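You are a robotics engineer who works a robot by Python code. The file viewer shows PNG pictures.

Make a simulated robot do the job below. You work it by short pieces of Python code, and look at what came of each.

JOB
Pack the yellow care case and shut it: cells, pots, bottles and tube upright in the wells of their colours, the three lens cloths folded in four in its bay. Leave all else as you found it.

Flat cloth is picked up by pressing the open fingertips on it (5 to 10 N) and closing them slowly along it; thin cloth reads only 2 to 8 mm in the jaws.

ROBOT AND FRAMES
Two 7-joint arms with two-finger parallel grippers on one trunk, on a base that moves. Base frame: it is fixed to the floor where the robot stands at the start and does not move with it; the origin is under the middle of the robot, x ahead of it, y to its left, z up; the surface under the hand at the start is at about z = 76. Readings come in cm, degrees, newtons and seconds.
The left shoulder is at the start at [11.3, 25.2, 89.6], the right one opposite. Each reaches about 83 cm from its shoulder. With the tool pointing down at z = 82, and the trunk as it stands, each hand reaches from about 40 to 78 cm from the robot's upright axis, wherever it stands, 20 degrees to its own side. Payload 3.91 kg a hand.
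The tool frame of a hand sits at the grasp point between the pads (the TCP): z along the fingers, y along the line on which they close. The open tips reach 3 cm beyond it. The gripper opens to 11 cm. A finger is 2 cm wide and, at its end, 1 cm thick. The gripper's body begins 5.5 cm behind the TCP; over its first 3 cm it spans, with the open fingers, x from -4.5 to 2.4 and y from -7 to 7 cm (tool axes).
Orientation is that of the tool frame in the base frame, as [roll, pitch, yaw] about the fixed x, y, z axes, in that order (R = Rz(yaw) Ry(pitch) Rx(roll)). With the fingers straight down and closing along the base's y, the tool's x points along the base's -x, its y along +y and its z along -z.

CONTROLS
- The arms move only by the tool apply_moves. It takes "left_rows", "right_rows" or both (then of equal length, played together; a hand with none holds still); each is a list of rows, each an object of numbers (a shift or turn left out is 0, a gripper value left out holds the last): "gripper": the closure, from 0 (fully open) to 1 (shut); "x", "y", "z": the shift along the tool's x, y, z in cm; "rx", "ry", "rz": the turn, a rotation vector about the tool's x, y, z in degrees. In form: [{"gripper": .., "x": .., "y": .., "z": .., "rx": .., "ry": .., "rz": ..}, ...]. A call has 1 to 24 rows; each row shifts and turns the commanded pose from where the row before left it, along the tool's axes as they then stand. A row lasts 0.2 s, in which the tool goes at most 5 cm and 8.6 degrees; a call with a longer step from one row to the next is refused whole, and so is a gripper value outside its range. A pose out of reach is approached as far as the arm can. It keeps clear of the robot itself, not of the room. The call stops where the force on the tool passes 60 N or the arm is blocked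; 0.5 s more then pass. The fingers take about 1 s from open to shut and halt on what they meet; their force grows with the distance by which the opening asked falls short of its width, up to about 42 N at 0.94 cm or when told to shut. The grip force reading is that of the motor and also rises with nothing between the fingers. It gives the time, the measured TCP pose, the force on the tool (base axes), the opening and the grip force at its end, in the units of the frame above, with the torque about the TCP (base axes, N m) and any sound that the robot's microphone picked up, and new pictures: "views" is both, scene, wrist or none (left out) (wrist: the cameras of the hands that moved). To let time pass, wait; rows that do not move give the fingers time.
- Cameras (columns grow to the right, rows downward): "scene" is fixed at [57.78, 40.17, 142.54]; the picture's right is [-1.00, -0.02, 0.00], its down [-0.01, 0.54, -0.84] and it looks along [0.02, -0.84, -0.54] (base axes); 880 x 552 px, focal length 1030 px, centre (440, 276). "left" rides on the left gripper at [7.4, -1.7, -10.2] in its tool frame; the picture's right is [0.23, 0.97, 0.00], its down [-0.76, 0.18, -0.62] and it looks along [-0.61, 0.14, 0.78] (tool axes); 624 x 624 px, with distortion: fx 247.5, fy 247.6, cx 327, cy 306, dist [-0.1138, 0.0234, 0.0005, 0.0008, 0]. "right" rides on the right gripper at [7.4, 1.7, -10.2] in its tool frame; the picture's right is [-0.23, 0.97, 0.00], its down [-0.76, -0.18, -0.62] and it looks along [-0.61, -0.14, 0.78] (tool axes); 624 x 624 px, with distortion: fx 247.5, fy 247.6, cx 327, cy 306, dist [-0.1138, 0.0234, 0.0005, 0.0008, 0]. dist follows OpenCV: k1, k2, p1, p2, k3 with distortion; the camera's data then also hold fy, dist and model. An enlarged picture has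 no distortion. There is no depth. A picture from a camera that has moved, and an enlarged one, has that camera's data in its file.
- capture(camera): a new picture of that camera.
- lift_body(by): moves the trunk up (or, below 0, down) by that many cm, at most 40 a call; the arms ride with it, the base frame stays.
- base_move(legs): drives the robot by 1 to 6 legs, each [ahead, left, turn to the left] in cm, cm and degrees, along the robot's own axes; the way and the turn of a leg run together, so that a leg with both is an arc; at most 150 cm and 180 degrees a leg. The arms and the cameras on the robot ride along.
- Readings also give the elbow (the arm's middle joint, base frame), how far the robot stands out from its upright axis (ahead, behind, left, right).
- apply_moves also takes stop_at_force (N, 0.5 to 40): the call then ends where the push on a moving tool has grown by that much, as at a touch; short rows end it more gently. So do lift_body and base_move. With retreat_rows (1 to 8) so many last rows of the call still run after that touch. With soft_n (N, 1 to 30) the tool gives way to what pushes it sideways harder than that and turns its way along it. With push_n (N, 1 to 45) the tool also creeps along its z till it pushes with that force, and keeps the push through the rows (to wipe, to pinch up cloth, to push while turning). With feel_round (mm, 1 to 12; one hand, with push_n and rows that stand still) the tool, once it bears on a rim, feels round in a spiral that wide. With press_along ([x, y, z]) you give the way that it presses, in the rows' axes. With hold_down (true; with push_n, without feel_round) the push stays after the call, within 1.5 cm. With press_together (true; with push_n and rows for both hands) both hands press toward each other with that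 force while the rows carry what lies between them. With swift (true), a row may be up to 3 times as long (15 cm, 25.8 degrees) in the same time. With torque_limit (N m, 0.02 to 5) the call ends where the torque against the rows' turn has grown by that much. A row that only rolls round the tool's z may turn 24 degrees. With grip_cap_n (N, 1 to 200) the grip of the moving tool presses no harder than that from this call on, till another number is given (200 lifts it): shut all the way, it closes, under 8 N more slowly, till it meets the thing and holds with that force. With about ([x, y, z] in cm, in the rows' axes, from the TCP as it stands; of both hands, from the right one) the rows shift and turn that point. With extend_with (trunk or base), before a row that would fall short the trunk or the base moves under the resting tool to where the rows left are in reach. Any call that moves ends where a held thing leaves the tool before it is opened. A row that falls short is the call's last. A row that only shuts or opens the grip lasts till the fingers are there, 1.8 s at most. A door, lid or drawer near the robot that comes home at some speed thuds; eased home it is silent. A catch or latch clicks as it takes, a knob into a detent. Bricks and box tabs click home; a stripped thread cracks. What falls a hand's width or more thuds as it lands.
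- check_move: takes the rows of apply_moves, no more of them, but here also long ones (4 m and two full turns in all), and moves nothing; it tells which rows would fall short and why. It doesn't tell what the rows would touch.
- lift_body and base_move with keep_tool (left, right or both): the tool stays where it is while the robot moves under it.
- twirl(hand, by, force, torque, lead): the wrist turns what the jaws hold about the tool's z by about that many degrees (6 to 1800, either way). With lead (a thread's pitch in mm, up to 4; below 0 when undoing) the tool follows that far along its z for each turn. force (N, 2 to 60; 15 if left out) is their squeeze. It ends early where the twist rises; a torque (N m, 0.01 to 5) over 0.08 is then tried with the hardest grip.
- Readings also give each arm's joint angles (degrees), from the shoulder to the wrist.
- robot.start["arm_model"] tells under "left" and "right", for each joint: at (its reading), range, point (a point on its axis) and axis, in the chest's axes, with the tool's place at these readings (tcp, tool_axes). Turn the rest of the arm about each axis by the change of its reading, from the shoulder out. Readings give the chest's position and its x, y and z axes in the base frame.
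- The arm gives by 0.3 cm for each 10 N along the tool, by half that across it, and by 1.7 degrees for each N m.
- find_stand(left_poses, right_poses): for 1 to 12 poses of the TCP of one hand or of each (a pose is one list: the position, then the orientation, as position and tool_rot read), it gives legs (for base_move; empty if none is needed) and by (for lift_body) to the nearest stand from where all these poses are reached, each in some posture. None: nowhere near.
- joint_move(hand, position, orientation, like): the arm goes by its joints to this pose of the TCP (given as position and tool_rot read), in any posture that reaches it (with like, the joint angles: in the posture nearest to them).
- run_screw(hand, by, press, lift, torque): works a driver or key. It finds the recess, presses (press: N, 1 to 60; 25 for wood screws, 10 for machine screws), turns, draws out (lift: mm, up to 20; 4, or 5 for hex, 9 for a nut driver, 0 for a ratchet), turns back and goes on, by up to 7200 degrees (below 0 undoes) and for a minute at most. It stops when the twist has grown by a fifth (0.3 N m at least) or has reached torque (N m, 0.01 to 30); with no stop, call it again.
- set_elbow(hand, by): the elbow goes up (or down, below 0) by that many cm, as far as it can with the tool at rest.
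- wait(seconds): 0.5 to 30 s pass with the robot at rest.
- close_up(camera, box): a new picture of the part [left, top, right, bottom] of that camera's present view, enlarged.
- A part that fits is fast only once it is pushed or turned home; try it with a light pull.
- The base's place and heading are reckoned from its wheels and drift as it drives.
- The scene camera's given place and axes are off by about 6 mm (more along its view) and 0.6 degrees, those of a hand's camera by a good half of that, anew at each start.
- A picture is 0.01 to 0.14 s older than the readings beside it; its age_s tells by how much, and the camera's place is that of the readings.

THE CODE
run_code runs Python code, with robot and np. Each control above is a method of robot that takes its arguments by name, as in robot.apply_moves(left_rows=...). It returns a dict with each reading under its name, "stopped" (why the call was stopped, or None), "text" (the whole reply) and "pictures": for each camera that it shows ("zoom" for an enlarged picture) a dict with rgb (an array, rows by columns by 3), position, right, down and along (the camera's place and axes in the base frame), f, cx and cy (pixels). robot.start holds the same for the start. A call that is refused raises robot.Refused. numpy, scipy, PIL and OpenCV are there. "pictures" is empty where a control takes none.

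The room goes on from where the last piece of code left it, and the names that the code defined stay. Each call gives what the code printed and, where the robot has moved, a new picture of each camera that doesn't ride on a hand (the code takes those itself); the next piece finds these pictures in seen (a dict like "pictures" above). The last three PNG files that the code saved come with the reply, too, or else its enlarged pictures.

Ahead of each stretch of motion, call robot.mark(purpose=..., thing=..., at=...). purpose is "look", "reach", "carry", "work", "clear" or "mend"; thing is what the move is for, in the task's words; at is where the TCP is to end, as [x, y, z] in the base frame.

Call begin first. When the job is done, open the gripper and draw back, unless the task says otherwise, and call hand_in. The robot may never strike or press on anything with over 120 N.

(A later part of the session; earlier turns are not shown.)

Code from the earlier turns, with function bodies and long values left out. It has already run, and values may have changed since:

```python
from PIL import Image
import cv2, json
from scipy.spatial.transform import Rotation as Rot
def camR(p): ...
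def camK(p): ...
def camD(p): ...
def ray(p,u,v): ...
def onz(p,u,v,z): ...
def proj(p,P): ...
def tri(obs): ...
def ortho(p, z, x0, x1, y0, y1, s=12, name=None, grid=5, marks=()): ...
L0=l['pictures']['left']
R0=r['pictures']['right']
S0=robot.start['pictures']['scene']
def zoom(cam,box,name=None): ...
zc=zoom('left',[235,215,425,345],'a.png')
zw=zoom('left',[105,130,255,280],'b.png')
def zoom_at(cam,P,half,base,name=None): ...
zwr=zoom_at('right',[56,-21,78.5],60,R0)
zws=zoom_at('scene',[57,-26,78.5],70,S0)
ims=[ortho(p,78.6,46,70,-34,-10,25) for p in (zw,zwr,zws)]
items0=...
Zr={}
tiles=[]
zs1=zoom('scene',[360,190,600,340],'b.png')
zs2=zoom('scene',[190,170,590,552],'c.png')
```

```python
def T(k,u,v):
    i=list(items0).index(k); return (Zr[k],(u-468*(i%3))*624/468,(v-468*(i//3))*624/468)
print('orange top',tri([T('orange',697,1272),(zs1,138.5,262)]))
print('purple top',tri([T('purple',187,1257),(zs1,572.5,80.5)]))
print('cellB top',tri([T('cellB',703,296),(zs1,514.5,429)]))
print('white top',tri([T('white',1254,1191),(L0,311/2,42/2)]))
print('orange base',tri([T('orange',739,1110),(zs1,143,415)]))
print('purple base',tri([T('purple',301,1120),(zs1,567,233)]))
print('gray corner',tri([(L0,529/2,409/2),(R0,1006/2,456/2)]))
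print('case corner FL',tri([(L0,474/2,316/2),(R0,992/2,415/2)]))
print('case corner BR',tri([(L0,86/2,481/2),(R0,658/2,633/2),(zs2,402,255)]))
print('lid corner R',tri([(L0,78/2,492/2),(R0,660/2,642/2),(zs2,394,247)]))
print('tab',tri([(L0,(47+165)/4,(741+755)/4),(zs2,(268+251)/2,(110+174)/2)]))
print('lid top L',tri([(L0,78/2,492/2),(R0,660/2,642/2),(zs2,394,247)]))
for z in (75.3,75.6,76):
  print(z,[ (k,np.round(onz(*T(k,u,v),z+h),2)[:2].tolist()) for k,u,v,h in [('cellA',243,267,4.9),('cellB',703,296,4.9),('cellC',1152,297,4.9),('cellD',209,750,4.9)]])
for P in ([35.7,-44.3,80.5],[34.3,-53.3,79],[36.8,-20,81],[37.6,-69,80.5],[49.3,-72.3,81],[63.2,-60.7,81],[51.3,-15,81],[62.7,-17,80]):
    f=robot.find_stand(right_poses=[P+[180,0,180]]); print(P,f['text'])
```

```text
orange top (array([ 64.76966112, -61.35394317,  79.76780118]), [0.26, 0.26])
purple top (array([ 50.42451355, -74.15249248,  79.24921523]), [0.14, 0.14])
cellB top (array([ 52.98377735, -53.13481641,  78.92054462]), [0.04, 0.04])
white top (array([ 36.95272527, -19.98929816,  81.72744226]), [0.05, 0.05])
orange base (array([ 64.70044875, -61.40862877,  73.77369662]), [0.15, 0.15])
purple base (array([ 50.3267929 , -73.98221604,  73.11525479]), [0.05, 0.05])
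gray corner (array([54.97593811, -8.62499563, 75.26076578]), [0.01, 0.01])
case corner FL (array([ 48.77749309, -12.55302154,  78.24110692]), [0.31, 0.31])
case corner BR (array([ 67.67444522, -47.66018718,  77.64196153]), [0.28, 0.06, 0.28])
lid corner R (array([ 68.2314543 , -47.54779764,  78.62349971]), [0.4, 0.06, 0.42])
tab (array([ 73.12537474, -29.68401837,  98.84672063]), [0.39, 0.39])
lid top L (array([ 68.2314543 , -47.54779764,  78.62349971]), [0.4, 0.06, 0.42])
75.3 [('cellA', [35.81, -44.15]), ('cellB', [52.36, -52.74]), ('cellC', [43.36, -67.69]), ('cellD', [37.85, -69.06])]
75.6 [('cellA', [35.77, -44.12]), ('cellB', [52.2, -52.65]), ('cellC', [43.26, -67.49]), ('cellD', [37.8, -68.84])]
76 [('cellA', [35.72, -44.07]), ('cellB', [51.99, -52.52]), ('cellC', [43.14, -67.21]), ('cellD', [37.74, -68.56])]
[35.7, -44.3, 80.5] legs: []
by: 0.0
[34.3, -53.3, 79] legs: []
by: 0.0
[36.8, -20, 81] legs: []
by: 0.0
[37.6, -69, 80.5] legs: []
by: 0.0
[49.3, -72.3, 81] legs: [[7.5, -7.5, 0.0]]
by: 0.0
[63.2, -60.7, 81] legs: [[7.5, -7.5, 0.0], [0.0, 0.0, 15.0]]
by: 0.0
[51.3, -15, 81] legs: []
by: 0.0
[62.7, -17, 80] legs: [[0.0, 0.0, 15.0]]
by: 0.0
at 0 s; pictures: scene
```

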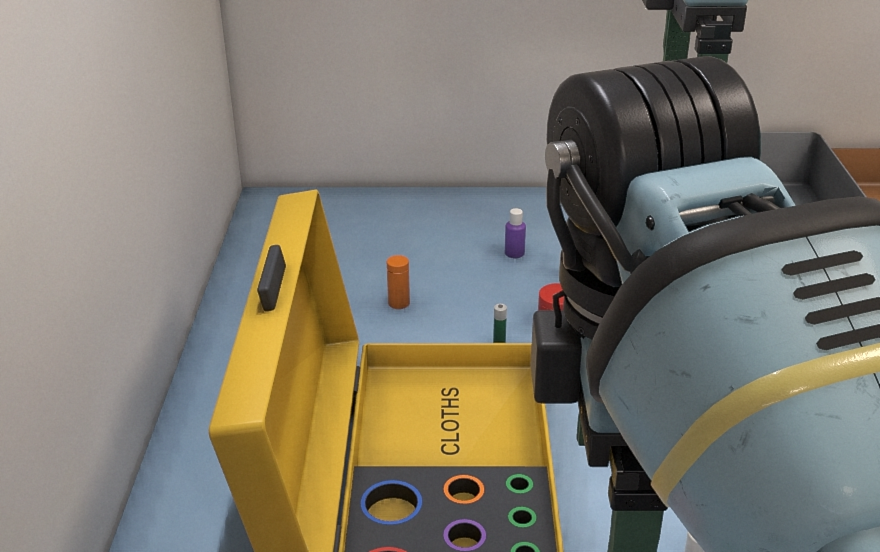

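```python
from scipy.optimize import least_squares
AM=robot.start['arm_model']
state=dict(robot.start)
def upd(r):
    for k,v in r.items():
        if k not in('pictures','text'): state[k]=v
    return r
def Rrpy(r): return Rot.from_euler('xyz',r,degrees=True).as_matrix()
def rpy(R): return Rot.from_matrix(R).as_euler('xyz',degrees=True)
def pose(h): return np.array(state[h+'_position'],float),Rrpy(state[h+'_tool_rot'])
def fk(h,q,chest=None):
    m=AM[h]; Tm=np.eye(4); pts=[]
    for i in range(7):
        a=np.array(m['axis'][i]); a/=np.linalg.norm(a); p=np.array(m['point'][i])
        pts.append((Tm@np.r_[p,1])[:3])
        Rj=Rot.from_rotvec(a*np.radians(q[i]-m['at'][i])).as_matrix()
        J=np.eye(4); J[:3,:3]=Rj; J[:3,3]=p-Rj@p; Tm=Tm@J
    p=(Tm@np.r_[m['tcp'],1])[:3]; R=Tm[:3,:3]@np.array(m['tool_axes']).T
    cp,cA=chest if chest else (np.array(state['chest position']),np.array(state['chest axes']).T)
    return cp+cA@p,cA@R,[cp+cA@x for x in pts]
def ik(h,P,R,q0=None,chest=None,margin=2):
    rg=np.array(AM[h]['range']); lo=rg[:,0]+margin; hi=rg[:,1]-margin
    q0=np.clip(np.array(state[h+'_joint angles'] if q0 is None else q0,float),lo+.1,hi-.1)
    def res(q):
        p,Rq,_=fk(h,q,chest)
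        return np.r_[p-P,20*Rot.from_matrix(Rq@R.T).as_rotvec(),0.0005*(q-q0)]
    s=least_squares(res,q0,bounds=(lo,hi),max_nfev=60); return s.x,float(np.linalg.norm(s.fun[:6]))
def Rtool(yaw=0,tilt=0,roll=0):
    # yaw 0: fingers down, closing along y, camera toward robot. tilt>0: fingertips lean away from the camera side (outward). roll>0: tips lean to the left
    R0_=np.array([[-1,0,0],[0,1,0],[0,0,-1.]])
    return Rot.from_euler('z',yaw,degrees=True).as_matrix()@Rot.from_euler('x',roll,degrees=True).as_matrix()@Rot.from_euler('y',-tilt,degrees=True).as_matrix()@R0_
def rows_from(p0,R0_,poses):
    rows=[]; p,R=p0,R0_
    for w in poses:
        P,Rn=w[0],w[1]
        d=R.T@(np.array(P,float)-p); rv=Rot.from_matrix(R.T@Rn).as_rotvec(degrees=True)
        row=dict(x=float(d[0]),y=float(d[1]),z=float(d[2]),rx=float(rv[0]),ry=float(rv[1]),rz=float(rv[2]))
        if len(w)>2 and w[2] is not None: row['gripper']=float(np.clip(w[2],0,1))
        rows.append(row); p,R=np.array(P,float),Rn
    return rows
def chk(h,poses):
    return robot.check_move(**{h+'_rows':rows_from(*pose(h),poses)})['text']
print(Rtool(0,20)[:,2])
for nm,P in dict(orange=[64,-61,81],purple=[49.6,-73,80],cellC=[43.3,-67.5,81],cellB=[52.3,-52.7,81],cellA=[35.8,-44.1,81],blue=[34.3,-53.3,79],white=[37,-20,81],wred=[62.7,-16.8,80],wgreen=[51.3,-15.3,81],wwhite=[56.3,-16,81]).items():
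    for yaw,tilt in ((0,0),(-30,0),(0,15),(-30,15),(0,30),(-30,30)):
        q,e=ik('right',np.array(P,float),Rtool(yaw,tilt))
        print(nm,yaw,tilt,np.round(q),round(e,2),np.round(fk('right',q)[2][3]))
```

```text
[ 0.34202014  0.         -0.93969262]
orange 0 0 [-32. 144.  25.  11. 146. -94. -31.] 0.18 [ 39. -44.  95.]
orange -30 0 [-32. 144.  24.  11. 147. -94.  -1.] 0.19 [ 39. -44.  95.]
orange 0 15 [ -9. 130.  24.  50. 135. -68. -18.] 0.0 [ 30. -50. 102.]
orange -30 15 [ -7. 134.  17.  55. 132. -64.  16.] 0.0 [ 31. -49. 103.]
orange 0 30 [  2. 120.  21.  67. 127. -50. -12.] 0.0 [ 25. -53. 102.]
orange -30 30 [  5. 128.  13.  74. 112. -47.  33.] 0.0 [ 26. -51. 105.]
purple 0 0 [ -4. 120.  15.  42. 129. -85. -34.] 0.0 [ 26. -54. 100.]
purple -30 0 [ -3. 121.  12.  42. 131. -84.  -5.] 0.0 [ 26. -54. 100.]
purple 0 15 [ 17. 109.  10.  58. 119. -74. -28.] 0.0 [ 19. -57.  99.]
purple -30 15 [ 21. 107.  12.  64. 106. -74.   9.] 0.0 [ 18. -57.  98.]
purple 0 30 [ 54. 100. -15.  69. 112. -64. -26.] 0.0 [ 13. -58.  95.]
purple -30 30 [ 47. 111. -21.  80. 105. -51.  16.] 0.0 [ 13. -57. 101.]
cellC 0 0 [ 42. 104.  -2.  76. 104. -93. -14.] 0.0 [ 14. -57.  98.]
cellC -30 0 [ 42. 102.   2.  76. 101. -95.  17.] 0.0 [ 14. -58.  97.]
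cellC 0 15 [ 64. 112. -31.  85. 115. -71. -16.] 0.0 [ 10. -57. 101.]
cellC -30 15 [ 57. 118. -30.  90. 113. -64.  18.] 0.0 [ 10. -55. 104.]
cellC 0 30 [ 71. 119. -46.  93. 127. -49. -24.] 0.0 [  6. -55. 103.]
cellC -30 30 [ 65. 124. -42. 102. 106. -43.  25.] 0.0 [  7. -54. 106.]
cellB 0 0 [ 16. 123.  13.  87. 121. -77.   5.] 0.0 [ 22. -53. 105.]
cellB -30 0 [ 17. 126.   9.  87. 125. -74.  33.] 0.0 [ 22. -52. 107.]
cellB 0 15 [ 30. 113.   8.  98. 108. -68.  12.] 0.0 [ 17. -56. 102.]
cellB -30 15 [ 28. 119.   5. 101. 106. -66.  46.] 0.0 [ 18. -54. 105.]
cellB 0 30 [ 52. 109. -12. 108.  99. -54.  16.] 0.0 [ 12. -57. 100.]
cellB -30 30 [ 39. 106.   4. 112.  80. -69.  58.] 0.0 [ 15. -57.  99.]
cellA 0 0 [ 66. 120. -21. 130. 115. -78.  25.] 0.0 [  7. -55. 105.]
cellA -30 0 [ 67. 120. -21. 130. 115. -78.  55.] 0.0 [  7. -55. 105.]
cellA 0 15 [ 80. 126. -35. 137. 109. -63.  25.] 0.0 [  2. -53. 105.]
cellA -30 15 [ 73. 127. -28. 140. 104. -65.  62.] 0.0 [  4. -53. 107.]
cellA 0 30 [ 87. 132. -46. 142. 104. -46.  22.] 0.91 [ -2. -51. 106.]
cellA -30 30 [ 161.  104.  -93.  142.   83. -101.   65.] 2.68 [  7. -58.  87.]
blue 0 0 [ 69. 127. -39. 120. 117. -70.   4.] 0.0 [  5. -53. 107.]
blue -30 0 [ 69. 127. -39. 120. 116. -71.  35.] 0.0 [  5. -53. 107.]
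blue 0 15 [ 76. 134. -49. 126. 117. -51.  -0.] 0.0 [  1. -51. 109.]
blue -30 15 [ 88. 126. -50. 130. 100. -66.  44.] 0.0 [ -0. -54. 103.]
blue 0 30 [ 95. 134. -63. 132. 107. -44.   1.] 0.0 [ -5. -51. 103.]
blue -30 30 [ 87. 134. -55. 139.  84. -47.  54.] 0.0 [ -3. -51. 106.]
white 0 0 [ 22. 145.  36. 139. 130. -56.  64.] 0.0 [ 23. -43. 115.]
white -30 0 [ 22. 145.  36. 139. 130. -56.  94.] 0.0 [ 23. -43. 115.]
white 0 15 [ 24. 145.  38. 142. 119. -53.  74.] 2.28 [ 22. -43. 116.]
white -30 15 [ 16. 145.  47. 142. 115. -64. 112.] 1.38 [ 25. -42. 115.]
white 0 30 [ 21. 145.  43. 142. 108. -56.  84.] 5.74 [ 23. -43. 115.]
white -30 30 [ -3. 145.  68. 142. 102. -87. 129.] 3.69 [ 32. -42. 110.]
wred 0 0 [-38. 145.  90.  88.  98. -92.  53.] 2.39 [ 40. -42.  95.]
wred -30 0 [-38. 145.  90.  88.  98. -92.  83.] 2.39 [ 40. -42.  95.]
wred 0 15 [-38. 145.  90.  94.  86. -88.  59.] 0.09 [ 40. -42.  95.]
wred -30 15 [-38. 145.  90.  96.  84. -92.  90.] 1.82 [ 40. -42.  95.]
wred 0 30 [-18. 145.  62. 106.  82. -64.  73.] 0.0 [ 37. -42. 103.]
wred -30 30 [-40. 145.  90. 104.  68. -94.  97.] 1.7 [ 40. -42.  94.]
wgreen 0 0 [-16. 145.  68. 108. 114. -80.  66.] 0.0 [ 36. -42. 104.]
wgreen -30 0 [-16. 145.  68. 108. 114. -80.  96.] 0.0 [ 36. -42. 104.]
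wgreen 0 15 [ -7. 145.  59. 119. 103. -67.  75.] 0.0 [ 34. -42. 108.]
wgreen -30 15 [-20. 145.  75. 116.  97. -86. 108.] 0.0 [ 37. -42. 103.]
wgreen 0 30 [ -2. 145.  55. 129.  84. -62.  91.] 0.0 [ 32. -42. 109.]
wgreen -30 30 [ -35.  145.   90.  124.   77. -103.  115.] 0.46 [ 39. -42.  97.]
wwhite 0 0 [-36. 145.  90.  97. 102. -96.  63.] 0.11 [ 40. -42.  96.]
wwhite -30 0 [-36. 145.  90.  97. 102. -96.  93.] 0.11 [ 40. -42.  96.]
wwhite 0 15 [-14. 145.  64. 109. 101. -71.  68.] 0.0 [ 36. -42. 105.]
wwhite -30 15 [-35. 145.  90. 106.  88. -97. 100.] 0.16 [ 40. -42.  96.]
wwhite 0 30 [ -7. 145.  56. 120.  84. -61.  83.] 0.0 [ 34. -42. 107.]
wwhite -30 30 [ -36.  145.   90.  115.   73. -100.  107.] 0.65 [ 40. -42.  96.]
at 0 s; pictures: none, as the robot has not moved
```

```python
for nm,P,yaw,tilt in [('orange',[64,-61,81],0,0),('orange',[64,-61,81],0,15),('purple',[49.6,-73,80],0,0),('purple',[49.6,-73,80],0,15),('wred',[62.7,-16.8,80],0,0),('wred',[62.7,-16.8,80],0,15),('wwhite',[56.3,-16,81],0,0),('wwhite',[56.3,-16,81],0,15),('wg',[51.3,-15.3,81],0,0),('white',[37,-20,81],0,0),('gray near',[31.5,-7,78.5],0,0),('gray far',[53.5,-7,78.5],0,0),('pink',[62,-1,78.5],0,0)]:
    print(nm,yaw,tilt,'::',chk('right',[(np.array(P)+[0,0,10],Rtool(yaw,tilt)),(P,Rtool(yaw,tilt))]).replace('\n',' | '))
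for nm,P,yaw,tilt in [('gray near',[31.5,15,78.5],0,0),('gray far',[53.5,15,78.5],0,0),('pink',[62,1,78.5],0,0),('teal',[70,12,78.5],0,0)]:
    print('L',nm,yaw,tilt,'::',chk('left',[(np.array(P)+[0,0,10],Rtool(yaw,tilt)),(P,Rtool(yaw,tilt))]).replace('\n',' | '))
```

```text
orange 0 0 :: right hand would fall short: row 1, 2 (row 1: joint 2 at its end (1 is at the shoulder); short by 4.0 cm and 0.0 degrees; the last pose is in reach with the trunk moved by -5.0 cm; with extend_with the robot looks for a place from which the rows are in reach)
orange 0 15 :: every row is in reach
purple 0 0 :: every row is in reach
purple 0 15 :: every row is in reach
wred 0 0 :: right hand would fall short: row 1, 2 (row 1: joint 2 at its end (1 is at the shoulder); short by 6.4 cm and 0.0 degrees; another posture of the arm reaches the last pose; with extend_with the robot looks for a place from which the rows are in reach)
wred 0 15 :: right hand would fall short: row 1 (row 1: joint 2 at its end (1 is at the shoulder); short by 1.5 cm and 1.0 degrees; another posture of the arm reaches the last pose; with extend_with the robot looks for a place from which the rows are in reach)
wwhite 0 0 :: right hand would fall short: row 1 (row 1: joint 2 at its end (1 is at the shoulder); short by 1.6 cm and 0.0 degrees; another posture of the arm reaches the last pose; with extend_with the robot looks for a place from which the rows are in reach)
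wwhite 0 15 :: every row is in reach
wg 0 0 :: every row is in reach
white 0 0 :: every row is in reach
gray near 0 0 :: right hand would fall short: row 1, 2 (row 1: joint 2 at its end (1 is at the shoulder); short by 3.7 cm and 1.0 degrees; the last pose is in reach with the trunk moved by 5.0 cm; with extend_with the robot looks for a place from which the rows are in reach)
gray far 0 0 :: right hand would fall short: row 1, 2 (row 1: joint 2 at its end (1 is at the shoulder); short by 9.4 cm and 0.0 degrees; another posture of the arm reaches the last pose; with extend_with the robot looks for a place from which the rows are in reach)
pink 0 0 :: right hand would fall short: row 1, 2 (row 1: joint 2 at its end (1 is at the shoulder); short by 21.1 cm and 0.0 degrees; another posture of the arm reaches the last pose; with extend_with the robot looks for a place from which the rows are in reach)
L gray near 0 0 :: left hand would fall short: row 1, 2 (row 1: the arm would meet the robot's body; short by 19.0 cm and 0.0 degrees; the last pose is in reach with the trunk moved by 15.0 cm; with extend_with the robot looks for a place from which the rows are in reach)
L gray far 0 0 :: every row is in reach
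L pink 0 0 :: every row is in reach
L teal 0 0 :: every row is in reach
at 0 s; pictures: scene
```

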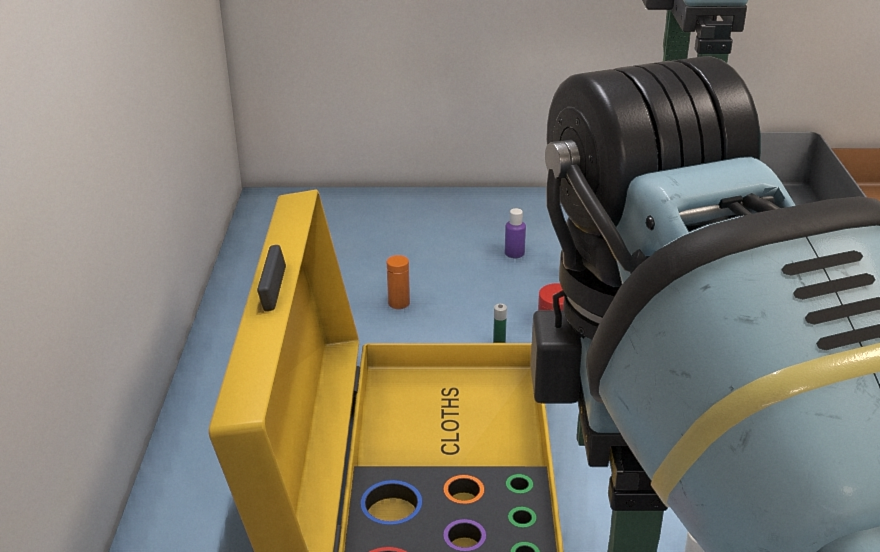

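```python
robot.mark(purpose='reach',thing='cells',at=list(state['right_position']))
r=upd(robot.lift_body(by=15,keep_tool='both')); print(r['text'])
```

```text
time_s: 2.8
left_position: [49.45, 0.28, 105.19]
left_tool_rot: [-180.0, -0.6, -179.8]
left_contact_force: [-0.6, -0.5, 0.2]
left_ft_torque: [0.06, -0.08, 0.0]
left_gripper_width: 11.0
left_grasp_force: 0.1
left_joint angles: [147.3, 10.6, -89.0, 81.8, 113.6, -98.6, 73.3]
left_elbow: [38.2, 28.4, 118.49]
right_position: [38.07, -41.1, 111.44]
right_tool_rot: [179.9, -0.6, 179.8]
right_contact_force: [0.2, -0.4, 0.1]
right_ft_torque: [0.06, 0.01, 0.01]
right_gripper_width: 11.0
right_grasp_force: 0.0
right_joint angles: [37.4, 128.9, 14.1, 107.3, 133.0, -94.3, 22.4]
right_elbow: [9.2, -50.59, 126.4]
trunk travel left (down, up): [-30.9, 20.5]
robot x, y, heading: [-0.23, 0.1, 0.1]
stands out: [54.0, 31.0, 35.0, 59.0]
chest position: [6.23, 0.01, 105.88]
chest axes: [[0.8378, 0.0, -0.546], [0.0, 1.0, 0.0], [0.546, 0.0, 0.8378]]
at 3 s; pictures: scene
```

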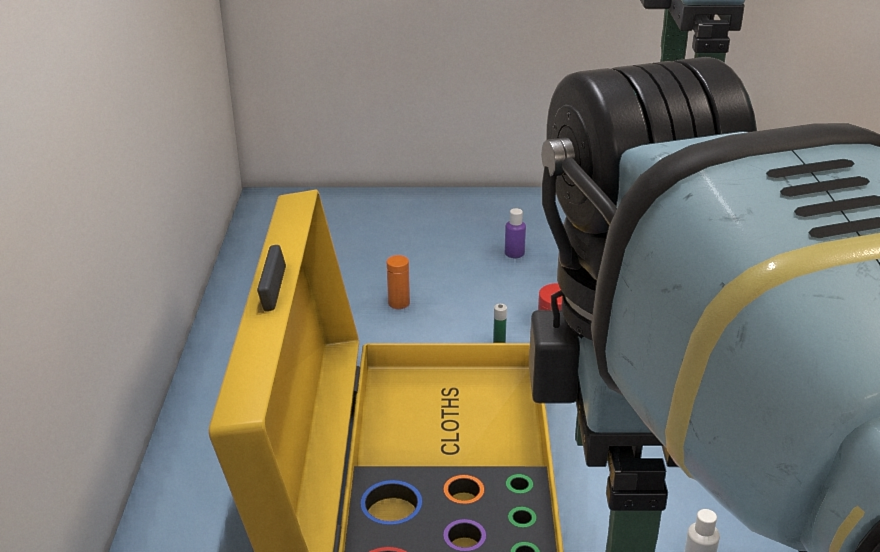

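```python
print(fk('right',state['right_joint angles'])[0],fk('left',state['left_joint angles'])[0])
tg=dict(orange=[64,-61,81],purple=[49.6,-73,80],cellC=[43.3,-67.5,81],cellB=[52.3,-52.7,81],cellA=[35.8,-44.1,81],blue=[34.3,-53.3,79],white=[37,-20,81],wred=[62.7,-16.8,80],wgreen=[51.3,-15.3,81],wwhite=[56.3,-16,81],gnear=[31.5,-7,78.5],gfar=[53.5,-7,78.5],pink=[62,-1,78.5])
for nm,P in tg.items():
    for yaw,tilt in ((0,0),(0,15)):
        q,e=ik('right',np.array(P,float),Rtool(yaw,tilt))
        q2,e2=ik('right',np.array(P,float),Rtool(yaw,tilt),q0=[110,40,-75,90,110,-80,40])
        print(nm,yaw,tilt,np.round(q),round(e,1),np.round(fk('right',q)[2][3]),'|',np.round(q2),round(e2,1),np.round(fk('right',q2)[2][3]))
        print('     ',chk('right',[(np.array(P)+[0,0,8],Rtool(yaw,tilt)),(P,Rtool(yaw,tilt))])[:200])
```

```text
[ 38.04380278 -41.09547154 111.39652375] [ 49.42136145   0.24441082 105.17817146]
orange 0 0 [-57. 145.  32.  11. 147. -78. -30.] 1.8 [ 36. -43. 102.] | [117.  37. -78.  11.  81. -83. -27.] 1.8 [ 36. -43. 102.]
      right hand would fall short: row 1, 2 (row 1: the arm is stretched; short by 3.0 cm and 0.0 degrees; the last pose is in reach with the trunk moved by -20.0 cm; with extend_with the robot looks for a 
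orange 0 15 [-45. 135.  31.  36. 145. -57. -26.] 0.0 [ 32. -48. 107.] | [115.  52. -84.  36.  91. -71. -17.] 0.0 [ 30. -50. 102.]
      every row is in reach
purple 0 0 [-48. 125.  26.  26. 145. -73. -41.] 0.0 [ 28. -52. 105.] | [114.  61. -86.  26.  92. -84. -35.] 0.0 [ 26. -53. 102.]
      every row is in reach
purple 0 15 [-29. 113.  22.  49. 138. -55. -37.] 0.0 [ 21. -55. 109.] | [105.  75. -78.  49.  97. -70. -28.] 0.0 [ 19. -57. 102.]
      every row is in reach
cellC 0 0 [ -4. 108.   6.  72. 116. -65. -17.] 0.0 [ 17. -57. 112.] | [107.  84. -80.  72.  90. -83. -12.] 0.0 [ 14. -58. 103.]
      every row is in reach
cellC 0 15 [ 29. 102. -21.  82. 111. -53. -16.] 0.0 [ 11. -58. 110.] | [104.  93. -82.  82.  96. -65. -12.] 0.0 [  9. -59. 105.]
      every row is in reach
cellB 0 0 [-19. 125.  19.  81. 120. -59.   4.] 0.0 [ 25. -52. 115.] | [111.  70. -82.  81.  87. -86.  11.] 0.0 [ 22. -56. 102.]
      every row is in reach
cellB 0 15 [ -8. 118.  11.  93. 109. -43.  12.] 0.0 [ 21. -54. 115.] | [107.  79. -80.  93.  83. -70.  15.] 0.0 [ 17. -57. 103.]
      every row is in reach
cellA 0 0 [ 27. 110. -16. 127.  93. -61.  34.] 0.0 [ 12. -57. 115.] | [104.  93. -81. 127.  85. -81.  34.] 0.0 [  9. -59. 105.]
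      every row is in reach
cellA 0 15 [ 41. 114. -35. 135.  77. -43.  44.] 0.0 [  9. -56. 117.] | [104. 102. -85. 135.  74. -65.  37.] 0.0 [  4. -58. 106.]
      every row is in reach
blue 0 0 [ 32. 116. -34. 116. 103. -49.  13.] 0.0 [ 11. -56. 118.] | [102. 101. -84. 116.  87. -75.  16.] 0.0 [  5. -58. 106.]
      every row is in reach
blue 0 15 [ 39. 120. -48. 122.  94. -27.  19.] 0.0 [  8. -55. 120.] | [103. 109. -89. 122.  81. -57.  17.] 0.0 [  1. -58. 108.]
      every row is in reach
white 0 0 [-19. 145.  36. 135.  93. -49.  84.] 0.0 [ 32. -43. 120.] | [108.  53. -84. 135.  80. -92.  82.] 0.0 [ 30. -50.  99.]
      every row is in reach
white 0 15 [-36. 133.  54. 142.  69. -68.  98.] 1.0 [ 31. -48. 112.] | [ 127.   52. -107.  142.   67.  -80.   93.] 1.0 [ 30. -50. 105.]
      right hand would fall short: row 1, 2 (row 1: joint 4 at its end (1 is at the shoulder); short by 3.3 cm and 2.0 degrees; the last pose is in reach with the trunk moved by 5.0 cm; with extend_with the
wred 0 0 [-63. 145.  90.  84.  84. -78.  50.] 3.9 [ 37. -42. 102.] | [118.  25. -91.  71.  86. -85.  46.] 0.0 [ 39. -37. 102.]
      right hand would fall short: row 1, 2 (row 1: joint 2 at its end (1 is at the shoulder); short by 5.2 cm and 0.0 degrees; another posture of the arm reaches the last pose; with extend_with the robot l
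wred 0 15 [-64. 145.  89.  90.  71. -74.  57.] 1.5 [ 37. -42. 101.] | [115.  31. -89.  86.  71. -78.  56.] 0.0 [ 38. -40. 101.]
      right hand would fall short: row 1, 2 (row 1: joint 2 at its end (1 is at the shoulder); short by 1.1 cm and 0.0 degrees; another posture of the arm reaches the last pose; with extend_with the robot l
wgreen 0 0 [-53. 145.  77. 103.  91. -79.  67.] 0.0 [ 37. -42. 106.] | [115.  36. -88. 103.  83. -89.  67.] 0.0 [ 36. -42. 101.]
      every row is in reach
wgreen 0 15 [-42. 145.  62. 114.  78. -65.  81.] 0.0 [ 36. -42. 111.] | [111.  39. -86. 114.  66. -87.  74.] 0.0 [ 35. -44.  99.]
      every row is in reach
wwhite 0 0 [-63. 145.  90.  93.  85. -85.  58.] 1.1 [ 37. -42. 102.] | [117.  32. -89.  90.  85. -88.  58.] 0.0 [ 37. -40. 102.]
      right hand would fall short: row 1, 2 (row 1: joint 2 at its end (1 is at the shoulder); short by 0.7 cm and 0.0 degrees; another posture of the arm reaches the last pose; with extend_with the robot l
wwhite 0 15 [-50. 145.  72. 103.  78. -69.  71.] 0.0 [ 37. -42. 107.] | [113.  37. -87. 103.  68. -83.  66.] 0.0 [ 36. -43. 100.]
      every row is in reach
gnear 0 0 [-64. 145.  81. 138.  76. -79. 104.] 3.3 [ 37. -42. 101.] | [106.  26. -90. 134.  73. -96. 107.] 0.0 [ 38. -37.  95.]
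      right hand would fall short: row 1, 2 (row 1: joint 2 at its end (1 is at the shoulder); short by 4.4 cm and 0.0 degrees; another posture of the arm reaches the last pose; with extend_with the robot l
gnear 0 15 [-64. 145.  78. 142.  62. -82. 109.] 4.3 [ 37. -42. 101.] | [ 100.   23.  -90.  141.   55. -106.  112.] 0.0 [ 37. -36.  92.]
      right hand would fall short: row 1, 2 (row 1: joint 4 at its end (1 is at the shoulder); short by 15.5 cm and 6.0 degrees; another posture of the arm reaches the last pose; with extend_with the robot 
gfar 0 0 [-64. 145.  87. 104.  81. -73.  70.] 5.8 [ 37. -42. 101.] | [115.  21. -91.  90.  82. -86.  69.] 0.0 [ 40. -34. 100.]
      right hand would fall short: row 1, 2 (row 1: joint 2 at its end (1 is at the shoulder); short by 8.3 cm and 0.0 degrees; another posture of the arm reaches the last pose; with extend_with the robot l
gfar 0 15 [-64. 145.  85. 111.  66. -71.  79.] 4.6 [ 37. -42. 101.] | [112.  24. -90. 101.  64. -85.  78.] 0.0 [ 39. -36.  99.]
      right hand would fall short: row 1, 2 (row 1: joint 2 at its end (1 is at the shoulder); short by 6.3 cm and 2.0 degrees; another posture of the arm reaches the last pose; with extend_with the robot l
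pink 0 0 [-64. 145.  87.  98.  81. -60.  65.] 12.9 [ 37. -42. 101.] | [117.   2. -94.  54.  87. -83.  53.] 0.0 [ 41. -23. 101.]
      right hand would fall short: row 1, 2 (row 1: joint 2 at its end (1 is at the shoulder); short by 18.9 cm and 0.0 degrees; another posture of the arm reaches the last pose; with extend_with the robot 
pink 0 15 [-64. 145.  85. 102.  66. -57.  72.] 11.3 [ 37. -42. 101.] | [116.   8. -94.  72.  71. -77.  66.] 0.0 [ 41. -27. 101.]
      right hand would fall short: row 1, 2 (row 1: joint 2 at its end (1 is at the shoulder); short by 16.8 cm and 5.0 degrees; another posture of the arm reaches the last pose; with extend_with the robot
at 3 s; pictures: scene
```

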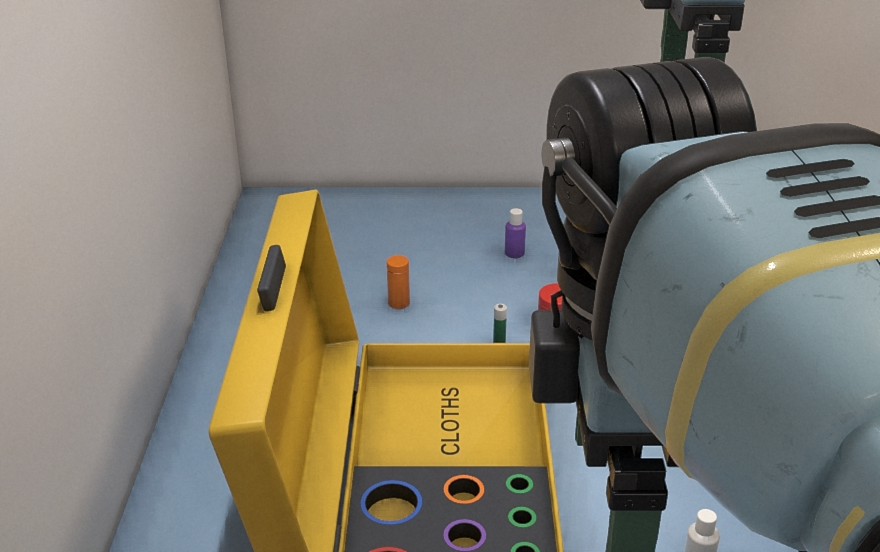

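```python
from scipy.spatial.transform import Slerp
def g_of(w): return float(np.clip(1-w/11.0,0,1))
def path(h,wps,vmax=4.0,wmax=7.5,rnd=3.0,n=None,start=None,ease=True):
    """wps: list of (P,R,opening or None). Rounded corners, eased speed. Returns list of (P,R,g)."""
    p0,R0_=start if start else pose(h)
    Ps=[p0]+[np.array(w[0],float) for w in wps]; Rs=[R0_]+[w[1] for w in wps]
    gs=[g_of(state[h+'_gripper_width'])]; anyg=False
    for w in wps:
        if len(w)>2 and w[2] is not None: gs.append(g_of(w[2])); anyg=True
        else: gs.append(gs[-1])
    seg=[max(np.linalg.norm(Ps[i+1]-Ps[i])/vmax,np.degrees(Rot.from_matrix(Rs[i].T@Rs[i+1]).magnitude())/wmax,1e-3) for i in range(len(wps))]
    S=np.r_[0,np.cumsum(seg)]; tot=S[-1]
    sl=Slerp(S,Rot.from_matrix(np.array(Rs))); Pa=np.array(Ps)
    def lin(s): return np.array([np.interp(s,S,Pa[:,k]) for k in range(3)])
    def at(s):
        for i in range(1,len(S)-1):
            d=min(rnd/vmax,seg[i-1]/2,seg[i]/2)
            if abs(s-S[i])<d:
                t=(s-S[i]+d)/(2*d); return (1-t)**2*lin(S[i]-d)+2*t*(1-t)*Pa[i]+t*t*lin(S[i]+d)
        return lin(s)
    if n is None: n=max(2,int(np.ceil(tot+ (1.5 if ease else 0))))
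    w=np.ones(n)
    if ease and n>=4: w[0]=.5; w[-1]=.3; w[-2]=.7
    elif ease: w[-1]=.5
    ss=np.minimum(np.cumsum(w)/w.sum()*tot,tot)
    return [(at(s),sl(s).as_matrix(),float(np.interp(s,S,gs)) if anyg else None) for s in ss]
def brief(r):
    out=['t=%s stopped=%s'%(r.get('time_s'),r.get('stopped'))]
    for h in('left','right'):
        if h+'_position' in r: out.append('%s p=%s rot=%s F=%s w=%s gf=%s q=%s'%(h[0],r[h+'_position'],r[h+'_tool_rot'],r[h+'_contact_force'],r[h+'_gripper_width'],r[h+'_grasp_force'],np.round(r[h+'_joint angles']).astype(int).tolist()))
    known=('time_s','left_','right_','trunk travel','robot x','stands out','chest ')
    out+=[ln for ln in r['text'].split('\n') if not ln.startswith(known)]
    print('\n'.join(out))
def run(left=None,right=None,quiet=False,**kw):
    rows={}
    if left is not None: rows['left_rows']=rows_from(*pose('left'),left)
    if right is not None: rows['right_rows']=rows_from(*pose('right'),right)
    n=max(len(v) for v in rows.values())
    for k in rows: rows[k]=rows[k]+[dict(x=0.0)]*(n-len(rows[k]))
    for i in range(0,n,24):
        r=upd(robot.apply_moves(**{k:v[i:i+24] for k,v in rows.items()},**kw))
        if r['stopped']: break
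    if not quiet or r['stopped']: brief(r)
    return r
def go(h,wps,pk={},**kw): return run(**{h:path(h,wps,**pk)},**kw)
def cap(h,name=None,scale=2):
    p=robot.capture(camera=h)['pictures'][h]
    if name:
        im=Image.fromarray(p['rgb']); im=im.resize((im.width*scale,im.height*scale),Image.LANCZOS); im.save(name)
    return p
D=Rtool()
print(chk('left',[([40,16,94],D)]))
robot.mark(purpose='clear',thing='room for the right hand at the case',at=[40,16,94])
go('left',[([40,16,94],D)])
robot.mark(purpose='reach',thing='first cell',at=[35.8,-44.1,91])
q,e=ik('right',np.array([35.8,-44.1,91]),D,q0=[110,75,-80,127,85,-85,34]); print(q,e)
r=upd(robot.joint_move(hand='right',position=[35.8,-44.1,91],orientation=[180,0,180],like=[float(x) for x in q])); brief(r)
R1=cap('right','a.png')
```

```text
every row is in reach
t=4.6 stopped=None
l p=[40.03, 16.02, 94.01] rot=[-179.8, -0.2, -179.8] F=[-0.2, -0.1, 0.3] w=11.0 gf=0.1 q=[140, 44, -93, 126, 105, -90, 82]
r p=[38.08, -41.08, 111.55] rot=[179.9, -0.6, 179.8] F=[0.1, -0.1, 0.0] w=11.0 gf=0.0 q=[38, 129, 14, 107, 133, -94, 22]
left joints allow a turn about the tool's z of: [250.0, -90.0]
[116.34297116  93.38115795 -73.1921247  126.77492995  96.38060115
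 -97.78504707  33.86994717] 1.5191935049432562e-05
t=8.0 stopped=None
l p=[40.04, 15.99, 94.04] rot=[-179.9, -0.2, -179.8] F=[-0.6, -0.6, 0.4] w=11.0 gf=0.0 q=[141, 44, -93, 126, 106, -90, 82]
r p=[35.74, -44.13, 91.05] rot=[179.9, 0.0, 180.0] F=[0.3, -0.2, -0.2] w=11.0 gf=0.1 q=[107, 94, -64, 127, 97, -97, 34]
at 8 s; pictures: scene, a.png
```

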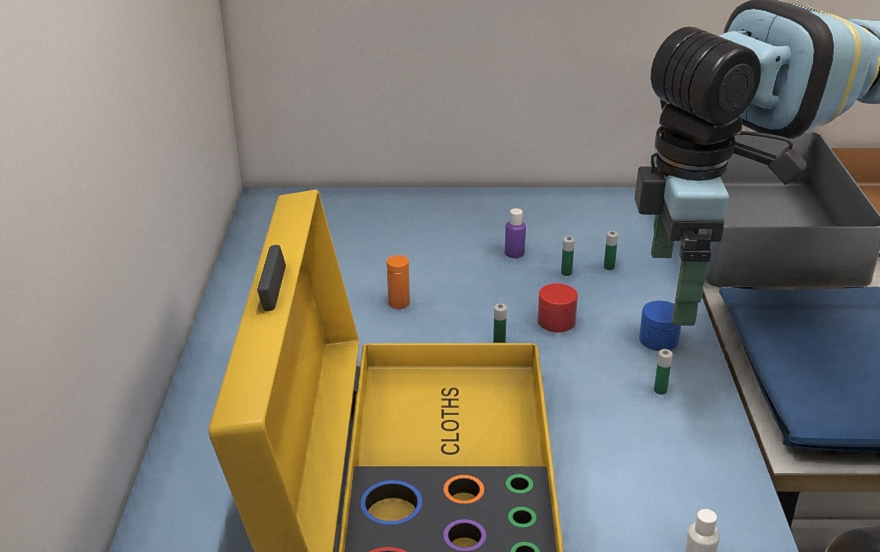

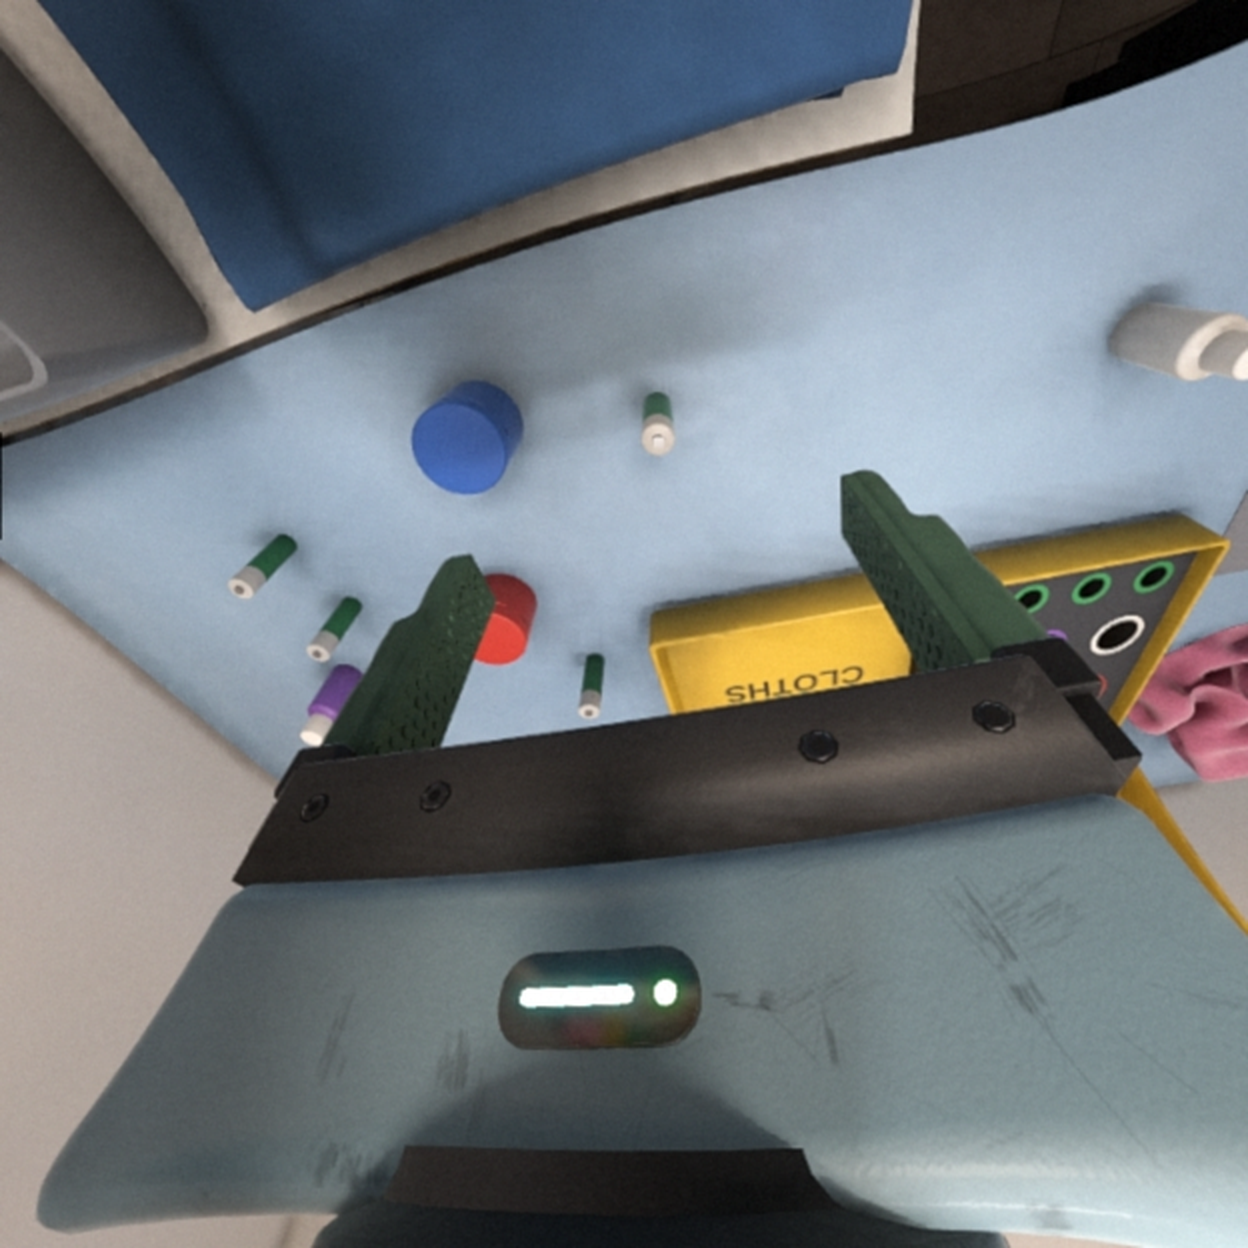

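```python
tops={'cellA':(35.8,-44.1,80.4),'cellB':(52.3,-52.7,80.4),'cellC':(43.3,-67.6,80.4),'cellD':(37.8,-69,80.4),'red':(45.5,-57,79.5),'blue':(34.3,-53.3,79.5),'purple':(49.5,-72.5,81.6),'orange':(63.5,-60.7,81.5),'white':(36.9,-20,81.7)}
Zr1={};Zs={};t1=[];t2=[]
for k,P in tops.items():
    Pm=np.array(P)-[0,0,2.2]
    Zr1[k]=zoom_at('right',Pm,36,R1); Zs[k]=zoom_at('scene',Pm,40,S0)
    t1.append(cv2.resize(Zr1[k]['rgb'],(468,468),interpolation=cv2.INTER_AREA)); t2.append(Zs[k]['rgb'][:,200:680])
Image.fromarray(np.vstack([np.hstack(t1[i*3:i*3+3]) for i in range(3)])).save('a.png')
Image.fromarray(np.vstack([np.hstack(t2[i*3:i*3+3]) for i in range(3)])).save('b.png')
zf=zoom('scene',[560,160,820,340],'c.png')
zwr1=zoom('right',[490,235,624,369])
```

```text
at 8 s; pictures: a.png, b.png, c.png
```

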